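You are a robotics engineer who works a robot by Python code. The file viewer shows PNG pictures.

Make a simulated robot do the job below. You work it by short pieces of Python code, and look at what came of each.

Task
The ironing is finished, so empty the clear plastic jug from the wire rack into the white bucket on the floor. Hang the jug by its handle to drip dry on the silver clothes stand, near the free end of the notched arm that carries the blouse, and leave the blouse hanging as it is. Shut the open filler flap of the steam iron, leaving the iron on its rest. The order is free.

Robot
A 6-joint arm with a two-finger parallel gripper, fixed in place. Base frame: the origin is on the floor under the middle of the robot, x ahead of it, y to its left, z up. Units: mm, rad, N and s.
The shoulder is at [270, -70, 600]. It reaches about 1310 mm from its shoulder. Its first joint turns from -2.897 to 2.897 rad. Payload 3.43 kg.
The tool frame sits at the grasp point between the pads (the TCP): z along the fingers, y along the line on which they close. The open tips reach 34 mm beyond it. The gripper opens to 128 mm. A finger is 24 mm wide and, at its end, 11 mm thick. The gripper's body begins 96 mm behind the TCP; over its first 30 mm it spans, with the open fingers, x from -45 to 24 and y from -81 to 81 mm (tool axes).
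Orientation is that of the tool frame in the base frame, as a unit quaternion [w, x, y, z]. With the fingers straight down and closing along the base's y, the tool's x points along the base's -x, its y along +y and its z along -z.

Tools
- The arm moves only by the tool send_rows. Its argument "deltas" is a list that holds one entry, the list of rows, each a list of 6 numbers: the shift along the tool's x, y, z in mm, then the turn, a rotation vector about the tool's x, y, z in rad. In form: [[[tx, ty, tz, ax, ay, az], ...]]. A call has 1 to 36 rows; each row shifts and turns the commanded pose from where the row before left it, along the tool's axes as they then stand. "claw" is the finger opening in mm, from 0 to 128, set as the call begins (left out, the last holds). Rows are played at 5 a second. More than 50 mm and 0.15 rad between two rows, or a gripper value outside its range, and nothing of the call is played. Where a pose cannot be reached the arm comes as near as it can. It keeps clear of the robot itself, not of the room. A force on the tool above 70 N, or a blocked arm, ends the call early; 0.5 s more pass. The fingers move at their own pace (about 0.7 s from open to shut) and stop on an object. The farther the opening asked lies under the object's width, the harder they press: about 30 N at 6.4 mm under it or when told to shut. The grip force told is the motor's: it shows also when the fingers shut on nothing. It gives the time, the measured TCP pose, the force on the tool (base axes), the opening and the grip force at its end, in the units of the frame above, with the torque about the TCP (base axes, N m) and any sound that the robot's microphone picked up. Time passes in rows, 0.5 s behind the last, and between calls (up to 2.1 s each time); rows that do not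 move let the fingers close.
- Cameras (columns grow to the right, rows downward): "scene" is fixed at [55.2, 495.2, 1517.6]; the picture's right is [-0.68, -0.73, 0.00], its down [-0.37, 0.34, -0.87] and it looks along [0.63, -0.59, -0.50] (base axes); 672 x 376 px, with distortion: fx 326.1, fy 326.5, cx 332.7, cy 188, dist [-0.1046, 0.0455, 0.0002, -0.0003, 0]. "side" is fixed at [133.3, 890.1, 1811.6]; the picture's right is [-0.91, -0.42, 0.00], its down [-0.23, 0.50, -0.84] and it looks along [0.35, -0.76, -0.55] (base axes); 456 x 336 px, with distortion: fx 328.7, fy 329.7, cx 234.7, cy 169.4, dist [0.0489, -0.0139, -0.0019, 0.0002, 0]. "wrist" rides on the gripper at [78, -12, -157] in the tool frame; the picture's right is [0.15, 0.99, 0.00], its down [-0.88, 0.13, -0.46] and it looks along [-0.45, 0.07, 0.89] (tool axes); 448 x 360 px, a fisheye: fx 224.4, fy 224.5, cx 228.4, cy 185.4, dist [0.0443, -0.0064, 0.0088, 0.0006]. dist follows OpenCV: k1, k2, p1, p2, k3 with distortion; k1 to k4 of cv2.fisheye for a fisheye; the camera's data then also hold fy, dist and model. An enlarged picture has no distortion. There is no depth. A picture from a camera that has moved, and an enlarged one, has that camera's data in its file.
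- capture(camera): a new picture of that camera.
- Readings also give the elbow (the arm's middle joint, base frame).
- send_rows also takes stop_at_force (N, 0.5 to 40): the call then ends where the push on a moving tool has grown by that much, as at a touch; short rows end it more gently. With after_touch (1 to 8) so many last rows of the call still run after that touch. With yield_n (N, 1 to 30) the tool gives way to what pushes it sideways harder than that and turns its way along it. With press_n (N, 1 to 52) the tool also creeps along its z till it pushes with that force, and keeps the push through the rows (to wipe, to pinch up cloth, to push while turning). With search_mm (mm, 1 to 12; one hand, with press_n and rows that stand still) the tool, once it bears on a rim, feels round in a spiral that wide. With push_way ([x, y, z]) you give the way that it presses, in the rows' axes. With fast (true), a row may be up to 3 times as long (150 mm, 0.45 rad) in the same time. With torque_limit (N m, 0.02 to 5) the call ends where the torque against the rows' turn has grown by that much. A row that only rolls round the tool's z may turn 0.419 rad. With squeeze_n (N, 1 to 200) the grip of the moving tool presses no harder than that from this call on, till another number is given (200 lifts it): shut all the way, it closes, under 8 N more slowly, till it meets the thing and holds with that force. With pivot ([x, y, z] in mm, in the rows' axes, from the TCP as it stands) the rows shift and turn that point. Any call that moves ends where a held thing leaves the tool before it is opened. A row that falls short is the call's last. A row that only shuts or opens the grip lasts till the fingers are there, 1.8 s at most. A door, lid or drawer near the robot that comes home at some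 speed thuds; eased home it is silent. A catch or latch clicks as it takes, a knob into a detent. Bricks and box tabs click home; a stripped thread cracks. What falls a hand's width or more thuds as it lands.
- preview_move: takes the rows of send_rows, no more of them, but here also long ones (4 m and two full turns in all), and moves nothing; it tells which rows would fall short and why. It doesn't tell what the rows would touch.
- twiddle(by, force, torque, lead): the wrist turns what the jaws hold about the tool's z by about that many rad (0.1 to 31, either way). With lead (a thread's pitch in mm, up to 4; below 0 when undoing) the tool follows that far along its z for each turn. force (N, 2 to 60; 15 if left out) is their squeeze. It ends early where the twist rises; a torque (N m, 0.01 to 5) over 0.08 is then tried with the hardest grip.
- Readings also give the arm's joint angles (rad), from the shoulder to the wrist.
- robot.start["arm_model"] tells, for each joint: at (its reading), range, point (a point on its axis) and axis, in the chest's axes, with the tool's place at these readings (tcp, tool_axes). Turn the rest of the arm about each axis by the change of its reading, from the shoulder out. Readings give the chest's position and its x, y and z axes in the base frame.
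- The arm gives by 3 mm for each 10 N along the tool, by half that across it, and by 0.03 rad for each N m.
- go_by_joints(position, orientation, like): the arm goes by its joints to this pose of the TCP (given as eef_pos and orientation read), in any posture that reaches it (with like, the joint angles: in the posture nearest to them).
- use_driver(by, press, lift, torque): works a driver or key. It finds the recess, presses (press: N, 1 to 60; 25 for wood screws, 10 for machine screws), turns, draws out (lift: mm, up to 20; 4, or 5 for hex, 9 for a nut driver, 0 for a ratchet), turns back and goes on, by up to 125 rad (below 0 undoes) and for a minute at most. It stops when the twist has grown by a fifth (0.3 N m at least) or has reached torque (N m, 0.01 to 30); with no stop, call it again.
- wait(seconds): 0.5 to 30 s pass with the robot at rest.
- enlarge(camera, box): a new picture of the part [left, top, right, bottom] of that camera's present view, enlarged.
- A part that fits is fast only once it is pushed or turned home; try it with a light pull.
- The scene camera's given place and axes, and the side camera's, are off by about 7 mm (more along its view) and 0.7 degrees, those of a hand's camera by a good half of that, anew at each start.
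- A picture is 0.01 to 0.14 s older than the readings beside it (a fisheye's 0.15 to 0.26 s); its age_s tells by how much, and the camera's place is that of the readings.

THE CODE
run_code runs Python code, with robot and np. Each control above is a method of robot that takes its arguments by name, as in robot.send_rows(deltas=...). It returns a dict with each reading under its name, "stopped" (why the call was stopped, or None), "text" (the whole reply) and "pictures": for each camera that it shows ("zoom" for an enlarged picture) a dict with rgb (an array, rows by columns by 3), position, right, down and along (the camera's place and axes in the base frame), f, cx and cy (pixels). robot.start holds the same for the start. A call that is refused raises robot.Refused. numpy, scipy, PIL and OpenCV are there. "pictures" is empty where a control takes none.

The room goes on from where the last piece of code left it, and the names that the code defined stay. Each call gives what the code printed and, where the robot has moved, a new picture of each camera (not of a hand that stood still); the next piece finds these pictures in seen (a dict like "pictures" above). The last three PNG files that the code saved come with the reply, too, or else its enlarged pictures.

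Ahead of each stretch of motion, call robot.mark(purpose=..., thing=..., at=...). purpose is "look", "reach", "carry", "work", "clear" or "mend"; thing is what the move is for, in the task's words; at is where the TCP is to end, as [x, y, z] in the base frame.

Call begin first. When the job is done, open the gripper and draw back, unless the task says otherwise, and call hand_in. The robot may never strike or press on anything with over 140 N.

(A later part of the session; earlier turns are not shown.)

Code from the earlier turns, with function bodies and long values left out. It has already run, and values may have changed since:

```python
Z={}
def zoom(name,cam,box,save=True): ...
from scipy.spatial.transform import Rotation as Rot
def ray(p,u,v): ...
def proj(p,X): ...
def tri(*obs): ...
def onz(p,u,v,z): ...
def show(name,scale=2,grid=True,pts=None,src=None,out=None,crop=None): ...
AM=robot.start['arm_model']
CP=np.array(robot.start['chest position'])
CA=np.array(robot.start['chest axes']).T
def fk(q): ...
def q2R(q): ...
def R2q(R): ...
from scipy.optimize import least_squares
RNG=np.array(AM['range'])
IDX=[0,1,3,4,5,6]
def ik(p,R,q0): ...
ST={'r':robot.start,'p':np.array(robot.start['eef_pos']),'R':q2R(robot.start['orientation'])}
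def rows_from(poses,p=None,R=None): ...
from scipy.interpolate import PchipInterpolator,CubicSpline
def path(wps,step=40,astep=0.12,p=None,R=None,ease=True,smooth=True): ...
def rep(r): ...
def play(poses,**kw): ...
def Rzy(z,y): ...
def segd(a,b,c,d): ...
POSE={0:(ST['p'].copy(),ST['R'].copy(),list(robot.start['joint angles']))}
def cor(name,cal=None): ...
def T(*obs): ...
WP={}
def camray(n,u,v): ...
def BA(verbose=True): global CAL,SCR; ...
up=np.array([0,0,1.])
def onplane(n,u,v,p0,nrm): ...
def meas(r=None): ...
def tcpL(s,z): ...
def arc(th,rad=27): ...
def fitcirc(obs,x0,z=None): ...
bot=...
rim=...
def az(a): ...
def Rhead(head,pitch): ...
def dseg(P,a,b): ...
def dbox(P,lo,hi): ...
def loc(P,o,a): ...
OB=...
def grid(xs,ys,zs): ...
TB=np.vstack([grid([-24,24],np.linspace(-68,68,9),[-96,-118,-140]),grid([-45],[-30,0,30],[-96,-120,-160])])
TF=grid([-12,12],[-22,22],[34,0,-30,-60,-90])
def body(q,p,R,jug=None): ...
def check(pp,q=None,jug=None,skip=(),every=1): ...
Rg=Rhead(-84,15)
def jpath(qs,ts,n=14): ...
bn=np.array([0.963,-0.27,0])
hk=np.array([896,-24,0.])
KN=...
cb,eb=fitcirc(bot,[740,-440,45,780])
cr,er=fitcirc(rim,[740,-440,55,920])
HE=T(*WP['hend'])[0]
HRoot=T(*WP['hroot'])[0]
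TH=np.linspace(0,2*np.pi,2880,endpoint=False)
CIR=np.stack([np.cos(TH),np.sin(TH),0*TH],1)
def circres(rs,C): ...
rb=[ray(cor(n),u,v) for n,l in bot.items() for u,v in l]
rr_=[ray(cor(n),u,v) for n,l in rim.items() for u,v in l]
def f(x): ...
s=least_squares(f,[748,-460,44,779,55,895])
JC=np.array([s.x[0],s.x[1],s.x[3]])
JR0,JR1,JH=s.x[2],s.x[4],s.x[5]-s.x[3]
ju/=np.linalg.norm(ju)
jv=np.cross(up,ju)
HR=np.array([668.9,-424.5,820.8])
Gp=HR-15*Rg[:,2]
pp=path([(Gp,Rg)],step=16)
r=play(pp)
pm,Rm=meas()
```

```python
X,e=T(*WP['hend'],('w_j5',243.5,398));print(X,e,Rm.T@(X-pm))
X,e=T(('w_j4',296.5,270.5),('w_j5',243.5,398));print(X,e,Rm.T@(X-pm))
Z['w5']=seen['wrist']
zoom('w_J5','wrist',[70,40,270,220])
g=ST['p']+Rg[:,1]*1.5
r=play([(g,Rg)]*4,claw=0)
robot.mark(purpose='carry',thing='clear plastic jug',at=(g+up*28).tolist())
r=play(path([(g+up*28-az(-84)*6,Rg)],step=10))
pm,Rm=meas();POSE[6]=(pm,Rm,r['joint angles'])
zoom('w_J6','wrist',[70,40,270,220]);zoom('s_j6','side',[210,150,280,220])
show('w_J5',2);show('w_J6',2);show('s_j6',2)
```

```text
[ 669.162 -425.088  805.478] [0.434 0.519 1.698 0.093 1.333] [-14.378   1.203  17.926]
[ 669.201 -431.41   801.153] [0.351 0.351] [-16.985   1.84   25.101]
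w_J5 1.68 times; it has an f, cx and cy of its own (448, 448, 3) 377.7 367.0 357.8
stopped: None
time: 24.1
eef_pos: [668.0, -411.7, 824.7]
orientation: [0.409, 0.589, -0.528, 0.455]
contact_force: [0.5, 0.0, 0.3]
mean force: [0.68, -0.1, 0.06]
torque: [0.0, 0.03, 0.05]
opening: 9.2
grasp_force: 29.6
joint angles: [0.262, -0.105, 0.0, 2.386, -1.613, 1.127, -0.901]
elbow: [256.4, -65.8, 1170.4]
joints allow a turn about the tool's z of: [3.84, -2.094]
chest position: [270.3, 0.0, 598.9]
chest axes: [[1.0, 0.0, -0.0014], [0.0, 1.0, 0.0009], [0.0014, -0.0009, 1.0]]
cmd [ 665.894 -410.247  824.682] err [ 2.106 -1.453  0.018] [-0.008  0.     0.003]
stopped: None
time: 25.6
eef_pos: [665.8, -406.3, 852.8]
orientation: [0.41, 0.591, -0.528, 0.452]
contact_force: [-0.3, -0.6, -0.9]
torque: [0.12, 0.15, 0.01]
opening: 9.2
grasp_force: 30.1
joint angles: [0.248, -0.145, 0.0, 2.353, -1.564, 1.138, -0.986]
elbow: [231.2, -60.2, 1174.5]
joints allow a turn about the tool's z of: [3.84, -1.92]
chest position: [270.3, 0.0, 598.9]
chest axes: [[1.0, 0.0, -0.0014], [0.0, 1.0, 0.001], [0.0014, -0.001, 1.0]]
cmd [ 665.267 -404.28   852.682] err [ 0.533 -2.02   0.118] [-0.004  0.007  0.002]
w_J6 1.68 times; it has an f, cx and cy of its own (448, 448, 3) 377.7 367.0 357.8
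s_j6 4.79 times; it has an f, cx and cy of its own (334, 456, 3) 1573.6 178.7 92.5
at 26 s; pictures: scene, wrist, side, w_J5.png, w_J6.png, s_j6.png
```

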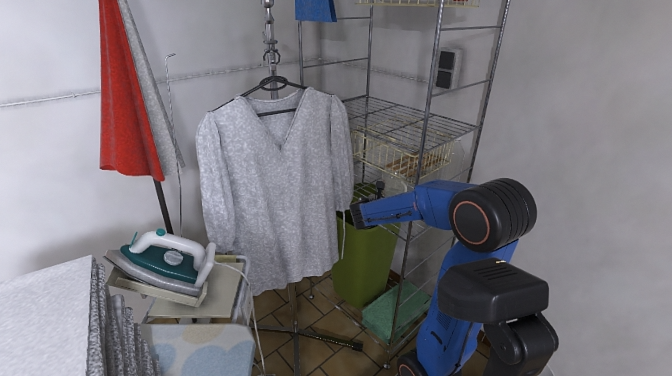

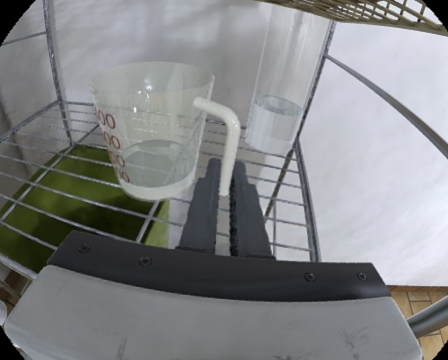

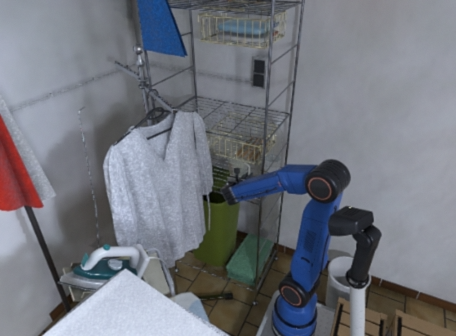

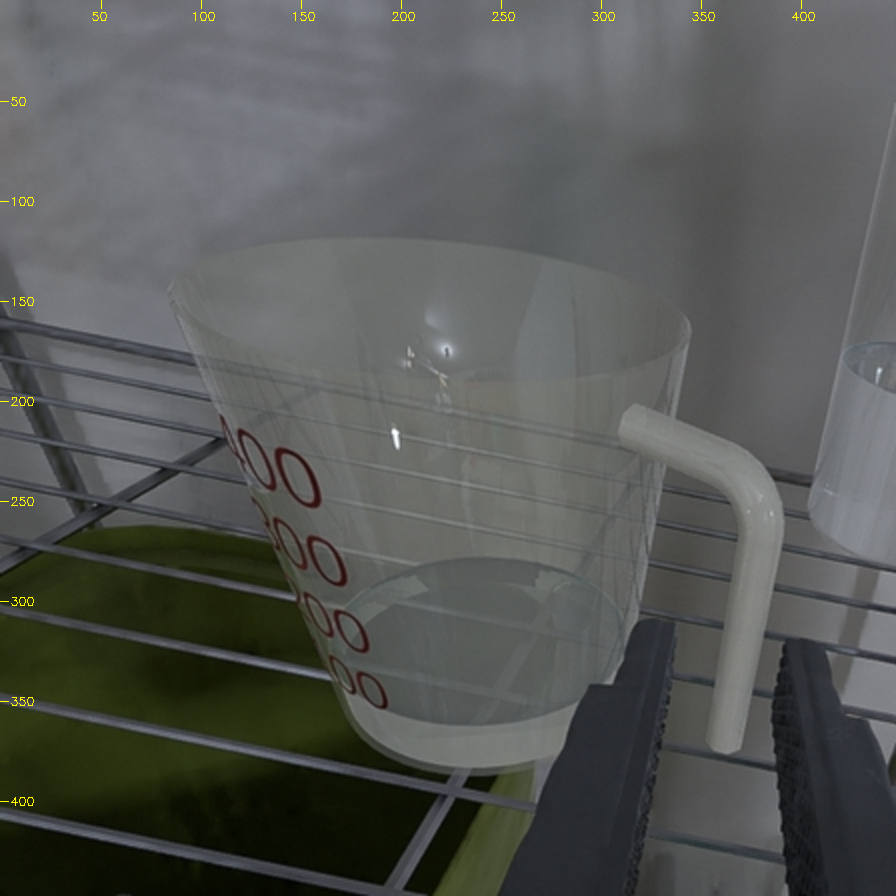

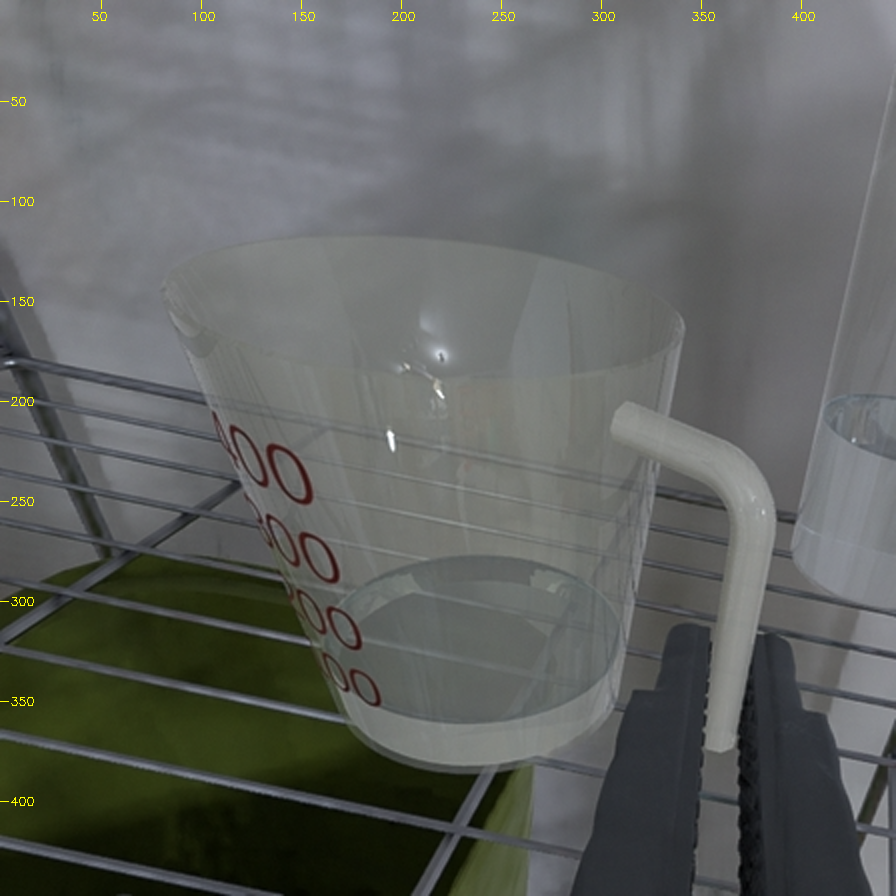

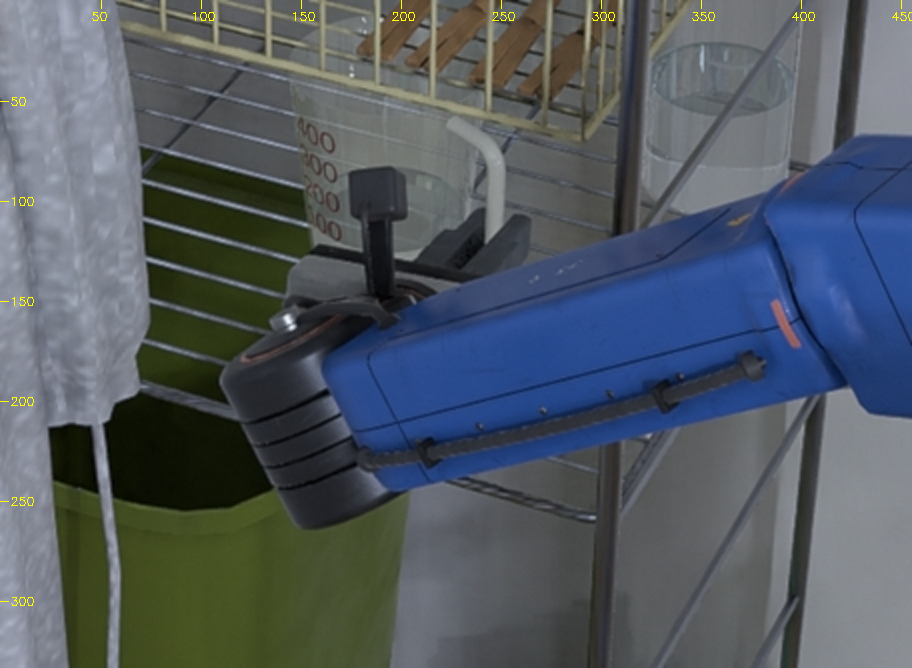

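```python
p5,R5,_=POSE[5]
p5=p5+R5[:,1]*1.4
jC=R5.T@(JC-p5);jU=R5.T@ju;jW=R5.T@up;jV=np.cross(jW,jU)
def jp(u,v,w): return jC+u*jU+v*jV+w*jW
a=np.linspace(0,2*np.pi,24,endpoint=False)
def jugpts(): return np.array([jp(rr*np.cos(t),rr*np.sin(t),w) for rr,w in ((JR0,0),((JR0+JR1)/2,JH/2),(JR1,JH)) for t in a]+[jp(87.4,0,w) for w in (26,50,70,89)]+[jp(u,0,100) for u in (52,65,77)])
JUG=jugpts()
OB['blouse']=lambda P:dbox(loc(P,hk,bn),(-15,-240,560),(15,240,1290))-42
def Wp(w,h,pitch=15):
    R=Rhead(h,pitch);return (np.array(w,float)+251*R[:,2],R)
wA=[Wp((634,-105,920),-85),Wp((615,-15,925),-89),Wp((611,72,935),-97),Wp((612,88,947),-117)]
ppA=path(wA,step=26,astep=0.08)
qA=check(ppA,jug=JUG)
wB=[Wp((580,15,955),-133),Wp((520,-105,960),-143),Wp((462,-222,960),-151),Wp((402,-345,915),-156),Wp((372,-410,790),-160),Wp((362,-420,600),-163)]
ppB=path(wB,p=wA[-1][0],R=wA[-1][1],step=34,astep=0.08)
qB=check(ppB,q=qA,jug=JUG)
print(robot.preview_move(deltas=[rows_from((ppA+ppB)[1::2])])['text'])
show('w_J6',2,src=cor('w_J6'),pts=POSE[6][0]+JUG@POSE[6][1].T)
```

```text
0 [ 664. -394.  853.] [ 0.22 -0.15  2.36 -1.54  1.16 -0.98] dq0.03 e0.0 post/body:26 shelf/jug:26 rackside/body:30
1 [ 661. -374.  854.] [ 0.17 -0.16  2.36 -1.51  1.21 -0.98] dq0.05 e0.0 post/body:25 shelf/jug:27 rackside/body:29
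2 [ 656. -349.  855.] [ 0.1  -0.17  2.37 -1.46  1.27 -0.98] dq0.07 e0.0 shelf/jug:28 post/body:32 rackside/body:39
3 [ 649. -325.  856.] [ 0.03 -0.18  2.38 -1.42  1.33 -0.98] dq0.07 e0.0 shelf/jug:29 post/body:50 blouse/jug:57
4 [ 639. -301.  857.] [-0.03 -0.19  2.39 -1.37  1.4  -0.97] dq0.07 e0.0 shelf/jug:30 blouse/jug:46 post/fing:57
5 [ 628. -278.  859.] [-0.1  -0.2   2.39 -1.32  1.47 -0.96] dq0.07 e0.0 shelf/jug:32 blouse/jug:41 post/fing:48
6 [ 618. -255.  860.] [-0.17 -0.21  2.39 -1.27  1.54 -0.94] dq0.07 e0.0 shelf/jug:33 post/fing:37 blouse/jug:40
7 [ 610. -231.  862.] [-0.23 -0.21  2.39 -1.22  1.61 -0.92] dq0.07 e0.0 shelf/jug:36 post/fing:39 blouse/jug:41
8 [ 601. -207.  865.] [-0.3  -0.2   2.37 -1.16  1.69 -0.9 ] dq0.07 e0.0 shelf/jug:38 blouse/jug:47 post/fing:53
9 [ 592. -184.  868.] [-0.36 -0.19  2.36 -1.1   1.76 -0.87] dq0.08 e0.0 shelf/jug:42 blouse/jug:58 board/wrist:58
10 [ 577. -164.  871.] [-0.4  -0.18  2.34 -1.03  1.85 -0.83] dq0.08 e0.0 board/wrist:44 shelf/jug:50 post/jug:51
11 [ 561. -151.  874.] [-0.43 -0.17  2.33 -0.96  1.92 -0.78] dq0.07 e0.0 board/wrist:37 post/jug:40 rackside/jug:47
12 [ 544. -140.  876.] [-0.44 -0.16  2.32 -0.9   1.98 -0.74] dq0.07 e0.0 post/jug:31 board/wrist:34 rackside/jug:39
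13 [ 526. -133.  879.] [-0.43 -0.17  2.32 -0.84  2.01 -0.7 ] dq0.06 e10.5 post/jug:25 rackside/jug:35 board/wrist:37
14 [ 510. -129.  881.] [-0.41 -0.18  2.33 -0.8   2.01 -0.67] dq0.04 e24.1 post/jug:23 rackside/jug:33 board/wrist:44
15 [ 502. -128.  882.] [-0.4  -0.19  2.34 -0.78  2.01 -0.66] dq0.02 e30.5 post/jug:22 rackside/jug:32 board/wrist:48
0 [ 492. -130.  883.] [-0.38 -0.2   2.34 -0.76  2.01 -0.65] dq0.02 e36.0 post/jug:21 rackside/jug:31 board/wrist:54
1 [ 473. -135.  885.] [-0.34 -0.22  2.36 -0.74  2.01 -0.63] dq0.04 e45.3 post/jug:24 rackside/jug:31 board/wrist:69
2 [ 449. -144.  887.] [-0.28 -0.24  2.39 -0.72  2.01 -0.62] dq0.06 e54.2 post/jug:35 rackside/jug:40 shelf/jug:80
3 [ 423. -158.  889.] [-0.2  -0.28  2.41 -0.72  2.01 -0.62] dq0.08 e60.3 post/jug:56 rackside/jug:58 shelf/jug:96
4 [ 395. -176.  891.] [-0.1  -0.32  2.44 -0.75  2.01 -0.66] dq0.10 e61.3 post/jug:83 rackside/jug:85 shelf/jug:118
5 [ 371. -200.  893.] [ 0.01 -0.37  2.46 -0.81  2.01 -0.72] dq0.11 e54.0 post/jug:109 rackside/jug:110 shelf/jug:142
6 [ 349. -226.  895.] [ 0.12 -0.41  2.47 -0.88  2.01 -0.79] dq0.10 e40.8 post/body:107 rackside/body:113 head/upper:134
7 [ 326. -251.  895.] [ 0.21 -0.44  2.48 -0.94  2.01 -0.85] dq0.09 e23.9 post/body:96 rackside/body:101 head/upper:114
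8 [ 303. -276.  895.] [ 0.3  -0.46  2.48 -0.99  2.01 -0.89] dq0.09 e4.2 post/wrist:89 head/upper:93 rackside/wrist:97
9 [ 281. -302.  895.] [ 0.44 -0.47  2.49 -1.06  1.94 -0.95] dq0.14 e0.0 head/upper:62 post/wrist:66 rackside/wrist:73
10 [ 259. -328.  895.] [ 0.6  -0.46  2.49 -1.12  1.84 -1.  ] dq0.16 e0.0 head/upper:34 post/wrist:47 rackside/wrist:53
11 [ 239. -355.  894.] [ 0.75 -0.45  2.48 -1.18  1.74 -1.03] dq0.15 e0.0 head/upper:16 post/wrist:38 rackside/wrist:42
12 [ 220. -383.  886.] [ 0.88 -0.41  2.47 -1.23  1.64 -1.04] dq0.13 e0.0 head/upper:11 post/wrist:42 rackside/wrist:43
13 [ 203. -409.  874.] [ 0.99 -0.37  2.47 -1.28  1.55 -1.02] dq0.11 e0.0 head/upper:20 post/wrist:54 rackside/wrist:55
14 [ 187. -434.  858.] [ 1.09 -0.31  2.47 -1.32  1.47 -0.98] dq0.09 e0.0 head/upper:39 rackside/wrist:70 post/wrist:73
15 [ 172. -455.  836.] [ 1.16 -0.25  2.48 -1.36  1.42 -0.92] dq0.07 e0.0 head/upper:67 rackside/wrist:82 post/wrist:92
16 [ 162. -471.  808.] [ 1.21 -0.18  2.5  -1.39  1.38 -0.84] dq0.08 e0.0 rackside/wrist:91 head/upper:102 post/wrist:109
17 [ 154. -484.  777.] [ 1.24 -0.11  2.52 -1.42  1.35 -0.76] dq0.09 e0.0 rackside/wrist:98 shelf/wrist:113 post/wrist:122
18 [ 147. -491.  745.] [ 1.27 -0.04  2.54 -1.45  1.33 -0.66] dq0.09 e0.0 rackside/wrist:103 shelf/wrist:110 post/wrist:132
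19 [ 142. -493.  711.] [ 1.28  0.03  2.56 -1.48  1.32 -0.56] dq0.10 e0.0 rackside/wrist:106 shelf/wrist:111 wall/jug:132
20 [ 139. -493.  677.] [ 1.29  0.11  2.57 -1.48  1.32 -0.48] dq0.08 e8.5 rackside/wrist:107 shelf/wrist:113 wall/jug:133
21 [ 135. -493.  644.] [ 1.3   0.2   2.57 -1.48  1.31 -0.4 ] dq0.09 e16.2 rackside/wrist:107 shelf/wrist:119 wall/jug:133
22 [ 133. -492.  610.] [ 1.31  0.29  2.57 -1.49  1.31 -0.31] dq0.09 e21.9 rackside/wrist:107 shelf/fore:128 wall/jug:133
23 [ 131. -492.  576.] [ 1.31  0.38  2.57 -1.51  1.31 -0.22] dq0.09 e25.3 rackside/wrist:107 shelf/fore:128 wall/jug:134
24 [ 130. -491.  549.] [ 1.31  0.46  2.57 -1.52  1.31 -0.14] dq0.08 e26.3 rackside/wrist:106 shelf/fore:126 shelf2/upper:135
25 [ 130. -491.  535.] [ 1.31  0.49  2.57 -1.53  1.31 -0.1 ] dq0.04 e26.2 rackside/wrist:106 shelf/fore:125 shelf2/upper:132
would fall short: row 7, 8, 9, 10, 11, 12, 13, 14, 19, 20, 21 (row 7: joint 5 at its end (1 is at the shoulder); short by 10.0 mm and 0.035 rad; no clear posture reaches the last pose from here; it does with the tool turned by [0.0, 0.192, -0.175] rad about the base axes)
at 26 s; pictures: scene, wrist, side, w_J6.png
```

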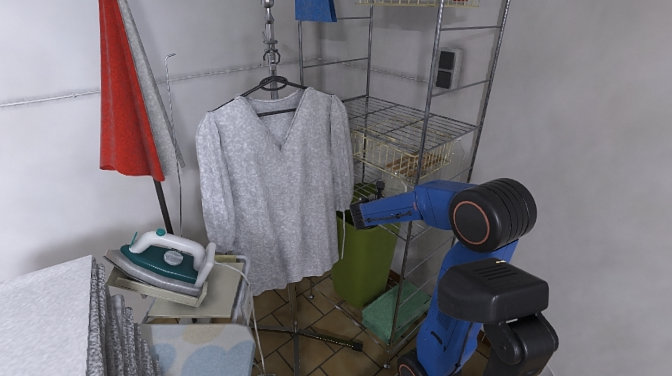

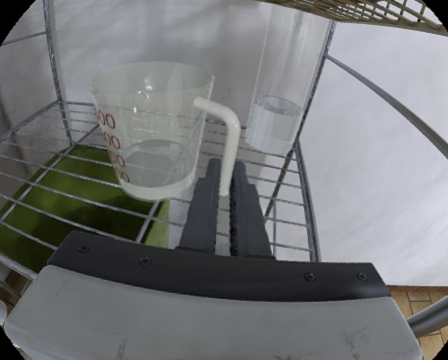

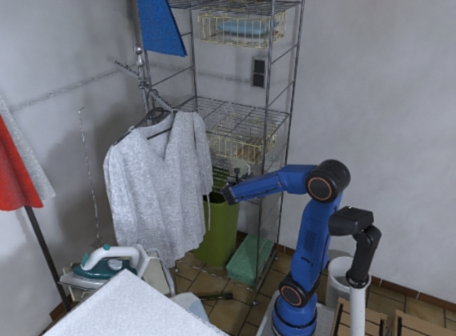

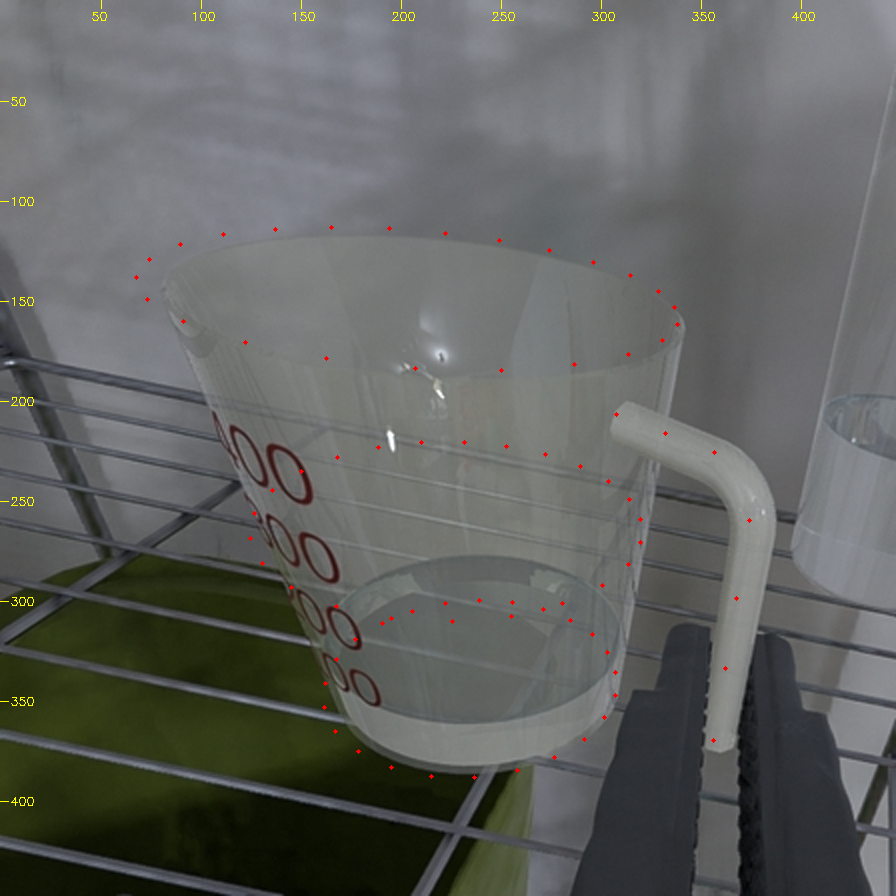

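```python
for a_,b_ in [((326,100),(223,44)),((310,180),(238,78)),((440,155),(272,55)),((180,205),(178,106)),((308,90),(215,41)),((200,112),(183,60)),((335,305),(252,119)),((312,246),(238,103))]:
    print(T(('c_base',*a_),('s_base',*b_)))
rim['w_J5']=[(84,146),(100,129),(140,120),(180,118),(250,124),(310,141),(345,164),(325,180),(280,189),(230,190),(180,186),(130,174)]
bot['w_J5']=[(174,360),(190,376),(215,385),(245,387),(270,384)]
rb=[ray(cor(n),u,v) for n,l in bot.items() for u,v in l];rr_=[ray(cor(n),u,v) for n,l in rim.items() for u,v in l]
def f(x): return np.r_[circres(rb,CIR*x[2]+[x[0],x[1],x[3]]),circres(rr_,CIR*x[4]+[x[0],x[1],x[5]])]
s=least_squares(f,[748,-460,44,779,55,895]);print(s.x,np.round(s.fun,1))
AX=np.array(AM['axis'],float);PT=np.array(AM['point']);AT=np.array(AM['at'])
def fkv(Q):
    n=len(Q);R=np.tile(np.eye(3),(n,1,1));t=np.zeros((n,3));pts=[]
    for i in range(7):
        p=PT[i];pts.append(R@p+t)
        if i==2: continue
        Ri=Rot.from_rotvec(np.outer(Q[:,IDX.index(i)]-AT[i],AX[i]/np.linalg.norm(AX[i]))).as_matrix()
        t=np.einsum('nij,nj->ni',R,p-Ri@p)+t;R=R@Ri
    return CP+(R@np.array(AM['tcp'])+t)@CA.T,CA@R@np.array(AM['tool_axes']).T,CP+np.stack(pts,1)@CA.T
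def pourpose(lip,head,tau):
    R0=Rhead(head,15);v=R0@jV
    R=Rot.from_rotvec(-v*np.radians(tau)).as_matrix()@R0
    return np.array(lip,float)-R@jp(-JR1,0,JH),R
BK=np.array([75,-535,280.])
for head in (-150,-165,-180):
    print('head',head,'spout',-Rhead(head,15)@jU)
    sd=-Rhead(head,15)@jU
    check([pourpose(BK+[0,0,z]+sd*o,head,t) for t,z,o in ((0,170,20),(30,130,0),(65,60,-20),(90,25,-15),(125,10,0))],q=[1.3,0.6,0,2.4,-1.5,1.3,0],jug=JUG)
```

```text
(array([ 146.119,  144.431, 1243.578]), array([0.496, 0.496]))
(array([ 121.899,  229.257, 1269.136]), array([0.824, 0.824]))
(array([  92.02 ,  160.374, 1258.869]), array([0.476, 0.476]))
(array([ 176.541,  217.451, 1193.644]), array([0.672, 0.672]))
(array([ 155.644,  144.53 , 1244.408]), array([0.143, 0.143]))
(array([ 182.034,  208.493, 1252.822]), array([1.303, 1.303]))
(array([  96.328,  236.874, 1223.726]), array([0.688, 0.688]))
(array([ 114.565,  217.853, 1224.488]), array([0.315, 0.315]))
[ 750.057 -462.873   43.695  777.355   54.856  891.242] [1.3 0.  1.  0.6 0.4 0.2 1.  1.  1.  1.2 1.5 1.2 1.6 0.5 0.9 0.6 0.9 1.2 1.  0.4 0.2 0.8 2.5 2.7 2.5 2.  0.6 1.5 1.6 0.9 0.9 3.  1.1 0.4 1.  0.5 0.4
 0.2 0.6 1.9 3.2 0.  1.7 0.7 0.8 0.7 0.5 0.  1.2 0.  0.1 0.  0.4 0.2 0.3 2.4 0.6 0.  0.3 0.2 0.9 1.  0.4 0.4 0.5 0.5 1.2]
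head -150 spout [ 0.004 -1.    -0.003]
0 [  86. -406.  382.] [ 1.37  1.11  2.57 -1.76  1.52  0.49] dq0.51 e102.7 base/neck:6 rackside/upper:97 shelf/upper:105
1 [  86. -372.  425.] [ 1.42  0.73  2.57 -1.54  1.13 -0.48] dq0.97 e122.6 base/body:45 rackside/upper:142 shelf/fore:159
2 [  85. -390.  446.] [ 1.5   0.55  2.57 -1.32  1.01 -1.32] dq0.84 e52.9 base/body:110 rackside/wrist:180 post/upper:186
3 [  85. -452.  454.] [ 1.51  0.57  2.46 -1.17  1.1  -1.83] dq0.51 e0.0 base/jug:147 wall/cam:171 rackside/wrist:182
4 [  85. -564.  451.] [ 1.53  0.79  2.08 -0.97  1.47 -2.56] dq0.73 e0.0 wall/wrist:19 rackside/wrist:182 base/jug:189
head -165 spout [-0.255 -0.967 -0.003]
0 [ 119. -414.  382.] [ 1.27  0.98  2.57 -1.53  1.32  0.39] dq0.39 e50.1 base/body:51 rackside/upper:58 shelf/fore:81
1 [ 127. -380.  425.] [ 1.32  0.69  2.57 -1.3   1.09 -0.46] dq0.84 e66.4 base/body:71 rackside/upper:104 shelf/fore:118
2 [ 122. -398.  446.] [ 1.43  0.54  2.57 -1.11  1.01 -1.26] dq0.80 e3.4 base/fing:111 rackside/wrist:153 shelf2/upper:168
3 [ 106. -457.  454.] [ 1.52  0.6   2.34 -0.89  1.18 -1.9 ] dq0.63 e0.0 wall/wrist:132 base/jug:140 rackside/wrist:184
4 [  77. -566.  451.] [ 1.6   0.83  1.95 -0.78  1.57 -2.59] dq0.69 e0.0 wall/wrist:-33 base/jug:189 post/upper:210
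head -180 spout [-0.497 -0.868 -0.003]
0 [ 149. -429.  382.] [ 1.24  0.88  2.54 -1.33  1.23  0.28] dq0.28 e0.0 rackside/upper:51 shelf/fore:70 basket/upper:99
1 [ 166. -399.  425.] [ 1.27  0.64  2.57 -1.11  1.06 -0.45] dq0.73 e3.1 rackside/upper:92 shelf/fore:103 base/body:104
2 [ 156. -415.  446.] [ 1.43  0.56  2.43 -0.81  1.09 -1.34] dq0.90 e0.0 base/fing:121 rackside/wrist:142 shelf/fore:161
3 [ 125. -468.  454.] [ 1.56  0.64  2.22 -0.67  1.28 -1.92] dq0.58 e0.0 wall/wrist:77 base/jug:142 rackside/upper:199
4 [  69. -566.  451.] [ 1.68  0.86  1.85 -0.62  1.67 -2.58] dq0.66 e0.0 wall/wrist:-71 base/jug:191 post/upper:227
at 26 s; pictures: none, as the robot has not moved
```

```python
JC=np.array([750.,-462.3,778.]);JR0,JR1,JH=43.8,54.8,113.5
HRw=np.array([669.1,-426.5,0]);ju=HRw-JC;ju[2]=0;HU=np.linalg.norm(ju);ju/=HU
jC=R5.T@(JC-p5);jU=R5.T@ju;jV=np.cross(jW,jU)
def jugpts(): return np.array([jp(rr*np.cos(t),rr*np.sin(t),w) for rr,w in ((JR0,0),((JR0+JR1)/2,JH/2),(JR1,JH)) for t in np.linspace(0,2*np.pi,24,endpoint=False)]+[jp(HU,0,w) for w in (26,50,70,89)]+[jp(u,0,100) for u in (52,65,77)])
JUG=jugpts()
OB['head']=lambda P:dbox(P,(55,135,1000),(190,250,1275))
def clearv(Q,jug,obs):
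    p,R,J=fkv(Q);t=np.linspace(0,1,7)[None,:,None]
    def tp(A): return p[:,None]+np.einsum('nij,kj->nki',R,A)
    def sg(a,b): return J[:,a,None]+(J[:,b,None]-J[:,a,None])*t
    parts=[(sg(1,3)[:,2:],72),(sg(3,4),58),(sg(4,5),54),(J[:,5,None],68),(tp(grid([0],[0],[-200,-160])),38),(tp(TB),0),(tp(TF),0),(tp(np.array([[82,-12,-168.]])),24)]
    if jug is not None: parts.append((tp(jug),0))
    P=np.concatenate([a for a,b in parts],1);rad=np.concatenate([np.full(a.shape[1],b) for a,b in parts])
    return p,R,np.stack([(OB[o](P.reshape(-1,3)).reshape(len(Q),-1)-rad).min(1) for o in obs],1)
def optpath(Q0,jug,marg,upright=True,free_end=False,wj=90,wup=3000):
    obs=list(marg);mg=np.array([marg[o] for o in obs]);N=len(Q0)
    _,_,d0=clearv(Q0[[0,-1]],jug,obs)
    ramp=np.arange(N)[:,None]*4.
    M=np.minimum(mg,np.minimum(d0[0]+ramp,d0[1]+ramp[::-1]))
    def f(x):
        Q=np.vstack([Q0[0],x.reshape(-1,6),Q0[-1]]);p,R,d=clearv(Q,jug,obs)
        res=[np.maximum(M-d,0).ravel()*2,np.diff(p,axis=0).ravel()*.25,np.diff(p,2,axis=0).ravel()*.9,np.diff(Q,axis=0).ravel()*wj,np.diff(Q,2,axis=0).ravel()*wj*3.5,
          np.maximum(Q-(RNG[IDX,1]-[.1,.1,.05,.1,.07,.1]),0).ravel()*3000,np.maximum(RNG[IDX,0]+.1-Q,0).ravel()*3000]
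        if upright: res.append((R@jW)[:,:2].ravel()*wup)
        return np.concatenate(res)
    s=least_squares(f,Q0[1:-1].ravel(),max_nfev=60)
    return np.vstack([Q0[0],s.x.reshape(-1,6),Q0[-1]])
qs,_=ik(ST['p'],ST['R'],r['joint angles'])
pe,Re=pourpose(BK+[0,-20,210],-180,0)
qe,e=ik(pe,Re,[1.3,0.6,0,2.4,-1.5,1.3,0]);print(qe,e)
Q=[qs]
for a_,b_ in (ppA+ppB)[1:-2]: Q.append(ik(a_,b_,Q[-1])[0])
Q=np.array(Q+[qe])[:,IDX];Q=np.stack([np.interp(np.linspace(0,1,28),np.linspace(0,1,len(Q)),Q[:,k]) for k in range(6)],1)
import time;t0=time.time()
MG={'post':45,'shelf':32,'basket':32,'shelf2':45,'rackside':45,'blouse':42,'board':50,'head':45,'wall':70,'base':50}
QC=optpath(Q,JUG,MG,wup=1000);print(time.time()-t0)
p_,R_,_=fkv(QC);wc=list(zip(p_,R_))
_=check(wc,jug=JUG);print(np.round(np.degrees(np.arccos(np.clip((R_@jW)[:,2],-1,1))),1));print(np.round(np.degrees(np.arctan2(R_[:,1,2],R_[:,0,2]))))
```

```text
[ 1.21   0.78   0.     2.554 -1.265  1.246  0.19 ] 1.9329237947044118e-10
21.300009727478027
0 [ 665. -404.  853.] [ 0.24 -0.14  2.35 -1.56  1.14 -0.98] dq0.01 e0.0 shelf/jug:24 basket/cam:24 post/body:26
1 [ 663. -379.  862.] [ 0.17 -0.13  2.32 -1.47  1.26 -0.99] dq0.13 e0.0 post/body:32 shelf/jug:35 rackside/body:37
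2 [ 659. -352.  872.] [ 0.09 -0.12  2.29 -1.39  1.39 -0.99] dq0.12 e0.0 blouse/body:43 shelf/jug:44 post/body:48
3 [ 655. -323.  880.] [ 0.03 -0.11  2.26 -1.31  1.51 -0.99] dq0.12 e0.0 blouse/body:42 basket/jug:45 shelf/jug:52
4 [ 651. -293.  886.] [-0.04 -0.09  2.23 -1.23  1.62 -0.97] dq0.12 e0.0 basket/jug:39 blouse/body:46 shelf/jug:59
5 [ 646. -262.  888.] [-0.1  -0.07  2.2  -1.16  1.73 -0.93] dq0.11 e0.0 basket/jug:37 blouse/jug:47 post/fing:56
6 [ 641. -231.  884.] [-0.15 -0.04  2.18 -1.08  1.82 -0.87] dq0.09 e0.0 blouse/jug:41 basket/jug:42 shelf/jug:56
7 [ 635. -199.  870.] [-0.2   0.    2.17 -0.99  1.89 -0.79] dq0.09 e0.0 shelf/jug:42 blouse/jug:44 basket/jug:55
8 [ 626. -169.  843.] [-0.24  0.05  2.18 -0.88  1.94 -0.67] dq0.11 e0.0 shelf/jug:16 blouse/wrist:45 post/jug:57
9 [ 609. -142.  798.] [-0.26  0.11  2.21 -0.74  1.94 -0.54] dq0.14 e0.0 shelf/jug:25 blouse/wrist:43 post/jug:45
10 [ 582. -118.  764.] [-0.28  0.15  2.25 -0.59  1.94 -0.4 ] dq0.14 e0.0 post/jug:34 shelf/jug:35 board/wrist:41
11 [ 541. -105.  749.] [-0.27  0.14  2.31 -0.47  1.94 -0.31] dq0.12 e0.0 post/jug:33 rackside/jug:44 board/wrist:47
12 [ 500. -114.  750.] [-0.25  0.09  2.38 -0.43  1.94 -0.27] dq0.07 e0.0 post/jug:39 rackside/jug:45 shelf/jug:51
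13 [ 465. -144.  760.] [-0.18  0.01  2.44 -0.47  1.94 -0.31] dq0.08 e0.0 post/jug:43 rackside/jug:45 shelf/jug:54
14 [ 435. -185.  776.] [-0.08 -0.07  2.48 -0.58  1.94 -0.39] dq0.11 e0.0 post/jug:55 rackside/jug:56 shelf/jug:66
15 [ 406. -228.  799.] [ 0.03 -0.16  2.51 -0.71  1.94 -0.5 ] dq0.13 e0.0 post/body:68 rackside/body:75 shelf/body:80
16 [ 370. -264.  825.] [ 0.17 -0.26  2.52 -0.83  1.94 -0.63] dq0.14 e0.0 post/body:56 rackside/body:62 shelf/body:81
17 [ 325. -289.  851.] [ 0.33 -0.34  2.52 -0.93  1.94 -0.76] dq0.16 e0.0 post/wrist:64 rackside/body:68 head/upper:87
18 [ 277. -306.  864.] [ 0.52 -0.4   2.52 -1.01  1.91 -0.84] dq0.19 e0.0 post/wrist:39 rackside/wrist:46 head/upper:47
19 [ 232. -322.  859.] [ 0.74 -0.38  2.52 -1.05  1.85 -0.85] dq0.23 e0.0 head/upper:21 post/wrist:24 rackside/wrist:28
20 [ 195. -346.  835.] [ 0.97 -0.28  2.52 -1.07  1.77 -0.8 ] dq0.23 e0.0 head/upper:40 rackside/wrist:41 post/wrist:41
21 [ 171. -372.  798.] [ 1.12 -0.16  2.51 -1.08  1.69 -0.71] dq0.15 e0.0 rackside/wrist:63 post/wrist:80 shelf/wrist:90
22 [ 155. -400.  749.] [ 1.21 -0.02  2.5  -1.08  1.61 -0.59] dq0.14 e0.0 rackside/wrist:79 shelf/wrist:87 post/wrist:118
23 [ 147. -424.  691.] [ 1.27  0.14  2.5  -1.09  1.54 -0.46] dq0.16 e0.0 rackside/wrist:88 shelf/wrist:94 post/fore:136
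24 [ 146. -443.  625.] [ 1.29  0.3   2.5  -1.1   1.46 -0.32] dq0.16 e0.0 rackside/wrist:90 shelf/fore:112 post/fore:142
25 [ 149. -452.  556.] [ 1.28  0.47  2.5  -1.13  1.39 -0.16] dq0.16 e0.0 rackside/wrist:87 shelf/fore:109 shelf2/upper:126
26 [ 155. -449.  487.] [ 1.26  0.63  2.52 -1.19  1.32  0.  ] dq0.17 e0.0 rackside/wrist:79 shelf/fore:94 shelf2/upper:111
27 [ 162. -431.  423.] [ 1.21  0.78  2.55 -1.27  1.25  0.19] dq0.19 e0.0 rackside/upper:51 shelf/fore:67 basket/upper:87
[0.4 0.  0.  0.  0.  0.  0.  0.  0.4 0.4 0.2 0.  0.  0.  0.  0.1 0.3 0.1 0.3 0.3 0.  0.  0.  0.  0.  0.  0.1 0.4]
[ -84.  -88.  -93.  -97. -101. -105. -110. -114. -118. -124. -132. -138. -142. -144. -143. -143. -144. -148. -154. -163. -173. -179.  176.  174.
  173.  174.  176.  180.]
at 26 s; pictures: none, as the robot has not moved
```

```python
OB['head']=lambda P:np.minimum(dbox(P,(85,135,1188),(190,245,1275)),dseg(P,(85,205,300),(85,205,1230))-45)
def optpath(Q0,jug,marg,wj=70,wup=60,maxtilt=12,wz=0.5,nfev=60):
    obs=list(marg);mg=np.array([marg[o] for o in obs]);N=len(Q0)
    _,_,d0=clearv(Q0[[0,-1]],jug,obs)
    ramp=np.arange(N)[:,None]*3.
    M=np.minimum(mg,np.minimum(d0[0]+ramp,d0[1]+ramp[::-1]))
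    def f(x):
        Q=np.vstack([Q0[0],x.reshape(-1,6),Q0[-1]]);p,R,d=clearv(Q,jug,obs);w=(R@jW)[:,:2]
        res=[np.maximum(M-d,0).ravel()*2,np.diff(p,axis=0).ravel()*.25,np.diff(p,2,axis=0).ravel()*.9,np.diff(Q,axis=0).ravel()*wj,np.diff(Q,2,axis=0).ravel()*wj*3.5,
          np.maximum(Q-(RNG[IDX,1]-[.1,.1,.045,.1,.06,.1]),0).ravel()*3000,np.maximum(RNG[IDX,0]+.1-Q,0).ravel()*3000,np.diff(p[:,2],2)*wz*3,
          w.ravel()*wup,np.maximum(np.linalg.norm(w,axis=1)-np.sin(np.radians(maxtilt)),0)*(2000 if maxtilt<90 else 0)]
        return np.concatenate(res)
    s=least_squares(f,Q0[1:-1].ravel(),max_nfev=nfev)
    return np.vstack([Q0[0],s.x.reshape(-1,6),Q0[-1]])
QC2=optpath(QC,JUG,MG,nfev=90)
p_,R_,_=fkv(QC2);wc=list(zip(p_,R_))
_=check(wc,jug=JUG);print(np.round(np.degrees(np.arccos(np.clip((R_@jW)[:,2],-1,1))),1));print(np.round(np.degrees(np.arctan2(R_[:,1,2],R_[:,0,2]))))
```

```text
0 [ 665. -404.  853.] [ 0.24 -0.14  2.35 -1.56  1.14 -0.98] dq0.01 e0.0 shelf/jug:24 basket/cam:24 post/body:26
1 [ 662. -374.  857.] [ 0.15 -0.12  2.33 -1.47  1.28 -0.96] dq0.15 e0.0 shelf/jug:30 post/body:33 rackside/body:38
2 [ 658. -341.  861.] [ 0.07 -0.1   2.3  -1.37  1.42 -0.93] dq0.14 e0.0 shelf/jug:35 blouse/body:42 post/body:57
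3 [ 654. -307.  865.] [-0.01 -0.08  2.27 -1.28  1.56 -0.89] dq0.13 e0.0 shelf/jug:39 blouse/body:43 basket/jug:55
4 [ 650. -272.  867.] [-0.08 -0.05  2.24 -1.18  1.68 -0.85] dq0.12 e0.0 shelf/jug:41 blouse/body:48 basket/jug:52
5 [ 645. -236.  867.] [-0.14 -0.02  2.2  -1.09  1.78 -0.79] dq0.10 e0.0 shelf/jug:40 blouse/jug:42 basket/jug:52
6 [ 641. -200.  864.] [-0.2   0.    2.17 -0.98  1.86 -0.73] dq0.10 e0.0 shelf/jug:37 blouse/jug:43 basket/jug:55
7 [ 633. -166.  857.] [-0.24  0.02  2.14 -0.87  1.92 -0.66] dq0.11 e0.0 shelf/jug:29 blouse/wrist:45 post/jug:60
8 [ 622. -137.  845.] [-0.27  0.03  2.13 -0.75  1.94 -0.59] dq0.12 e0.0 shelf/jug:31 blouse/wrist:47 post/jug:53
9 [ 604. -114.  830.] [-0.29  0.03  2.13 -0.62  1.95 -0.52] dq0.12 e0.0 post/jug:44 board/wrist:50 rackside/jug:51
10 [577. -99. 815.] [-0.3   0.02  2.17 -0.52  1.95 -0.46] dq0.10 e0.0 post/jug:39 board/wrist:46 rackside/jug:47
11 [539. -94. 803.] [-0.3  -0.02  2.23 -0.45  1.95 -0.4 ] dq0.07 e0.0 post/jug:37 rackside/jug:47 board/wrist:49
12 [ 498. -106.  797.] [-0.27 -0.07  2.31 -0.42  1.95 -0.38] dq0.07 e0.0 post/jug:41 rackside/jug:46 shelf/jug:57
13 [ 459. -132.  797.] [-0.21 -0.13  2.38 -0.44  1.95 -0.4 ] dq0.07 e0.0 post/jug:53 rackside/jug:56 shelf/jug:64
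14 [ 421. -163.  800.] [-0.12 -0.21  2.44 -0.49  1.95 -0.45] dq0.09 e0.0 post/jug:80 rackside/jug:82 shelf/jug:89
15 [ 383. -195.  807.] [ 0.   -0.28  2.48 -0.56  1.95 -0.52] dq0.12 e0.0 post/body:101 rackside/body:107 shelf/body:118
16 [ 344. -223.  815.] [ 0.15 -0.35  2.5  -0.63  1.94 -0.59] dq0.15 e0.0 post/body:90 rackside/body:96 head/upper:115
17 [ 305. -245.  822.] [ 0.33 -0.4   2.52 -0.71  1.92 -0.65] dq0.18 e0.0 post/wrist:73 rackside/wrist:82 head/upper:82
18 [ 269. -265.  823.] [ 0.53 -0.43  2.52 -0.77  1.87 -0.69] dq0.20 e0.0 post/wrist:46 head/upper:47 rackside/wrist:53
19 [ 235. -285.  815.] [ 0.75 -0.4   2.52 -0.82  1.8  -0.7 ] dq0.22 e0.0 head/upper:23 post/wrist:32 rackside/wrist:35
20 [ 204. -310.  794.] [ 0.97 -0.28  2.52 -0.86  1.74 -0.67] dq0.22 e0.0 rackside/wrist:43 post/wrist:43 head/upper:43
21 [ 182. -339.  762.] [ 1.12 -0.14  2.52 -0.9   1.67 -0.61] dq0.14 e0.0 rackside/wrist:62 post/wrist:80 shelf/wrist:84
22 [ 167. -367.  719.] [ 1.21  0.01  2.52 -0.93  1.61 -0.52] dq0.15 e0.0 rackside/wrist:77 shelf/wrist:83 post/wrist:116
23 [ 158. -393.  669.] [ 1.26  0.17  2.51 -0.96  1.54 -0.4 ] dq0.16 e0.0 rackside/wrist:85 shelf/wrist:92 post/fore:133
24 [ 154. -415.  612.] [ 1.28  0.33  2.51 -1.    1.47 -0.27] dq0.16 e0.0 rackside/wrist:87 shelf/fore:109 post/upper:137
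25 [ 154. -430.  551.] [ 1.27  0.48  2.51 -1.06  1.4  -0.12] dq0.16 e0.0 rackside/wrist:84 shelf/fore:105 shelf2/upper:121
26 [ 157. -437.  487.] [ 1.25  0.63  2.52 -1.14  1.33  0.03] dq0.15 e0.0 rackside/wrist:78 shelf/fore:92 shelf2/upper:110
27 [ 162. -431.  423.] [ 1.21  0.78  2.55 -1.27  1.25  0.19] dq0.16 e0.0 rackside/upper:51 shelf/fore:67 basket/upper:87
[ 0.4  0.9  1.6  2.1  2.6  3.2  4.   5.3  7.7 10.6 12.1 12.1 11.6 10.9 10.7 10.7 10.6 11.1 12.  12.   9.3  6.3  3.8  1.9  0.2  1.   1.4  0.4]
[ -84.  -89.  -94.  -99. -104. -108. -113. -117. -122. -127. -132. -136. -140. -142. -144. -147. -151. -156. -163. -170.  179.  172.  168.  167.
  167.  170.  174.  180.]
at 26 s; pictures: none, as the robot has not moved
```

```python
def jsample(Q,i0,i1,step=28,astep=0.08,jstep=0.11):
    f=CubicSpline(np.arange(len(Q)),Q);tt=np.linspace(i0,i1,500);q=f(tt);p,R,_=fkv(q);RR=Rot.from_matrix(R)
    ds=np.maximum.reduce([np.linalg.norm(np.diff(p,axis=0),axis=1)/step,(RR[:-1].inv()*RR[1:]).magnitude()/astep,np.abs(np.diff(q,axis=0)).max(1)/jstep])
    S=np.r_[0,np.cumsum(ds)];n=int(np.ceil(S[-1]+1.9));w=np.ones(n);w[0]=w[-1]=.35;w[1]=w[-2]=.7
    ts=np.interp(np.cumsum(w)/w.sum()*S[-1],S,tt);p,R,_=fkv(f(ts));return list(zip(p,Rot.from_matrix(R).as_matrix()))
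ppA=jsample(QC2,0,13);ppB=jsample(QC2,13,27)
print(len(ppA),len(ppB))
pv=robot.preview_move(deltas=[rows_from(ppA+ppB[1::2])])['text'];print(pv)
if 'every row' in pv:
    robot.mark(purpose='carry',thing='clear plastic jug',at=ppB[-1][0].tolist())
    r=play(ppA)
    pm,Rm=meas();POSE[7]=(pm,Rm,r['joint angles'])
    zoom('w_J7','wrist',[70,40,270,220]);zoom('w_b7','wrist',[150,80,300,230]);zoom('c_f7','scene',[90,200,250,320])
    show('w_J7',2,src=cor('w_J7'),pts=pm+JUG@Rm.T);show('w_b7',3,src=cor('w_b7'),pts=BK+118*CIR[::120]);show('c_f7',1)
```

```text
20 30
every row is in reach
stopped: None
time: 30.1
eef_pos: [460.2, -134.1, 796.8]
orientation: [-0.505, -0.287, 0.796, -0.17]
contact_force: [0.2, 1.0, -1.9]
torque: [0.16, -0.03, 0.0]
opening: 9.2
grasp_force: 29.9
joint angles: [-0.209, -0.143, 0.0, 2.381, -0.445, 1.948, -0.405]
elbow: [232.4, -78.9, 1173.5]
joints allow a turn about the tool's z of: [3.316, -2.618]
chest position: [270.3, 0.2, 598.9]
chest axes: [[1.0, 0.0001, -0.0013], [-0.0001, 1.0, 0.0006], [0.0013, -0.0006, 1.0]]
cmd [ 459.144 -131.711  796.528] err [ 1.056 -2.389  0.272] [-0.002 -0.006  0.005]
w_J7 1.68 times; it has an f, cx and cy of its own (448, 448, 3) 377.7 367.0 357.8
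w_b7 2.69 times; it has an f, cx and cy of its own (448, 448, 3) 604.5 234.8 318.6
c_f7 2.97 times; it has an f, cx and cy of its own (378, 672, 3) 968.1 840.0 -35.9
at 30 s; pictures: scene, wrist, side, w_J7.png, w_b7.png, c_f7.png
```

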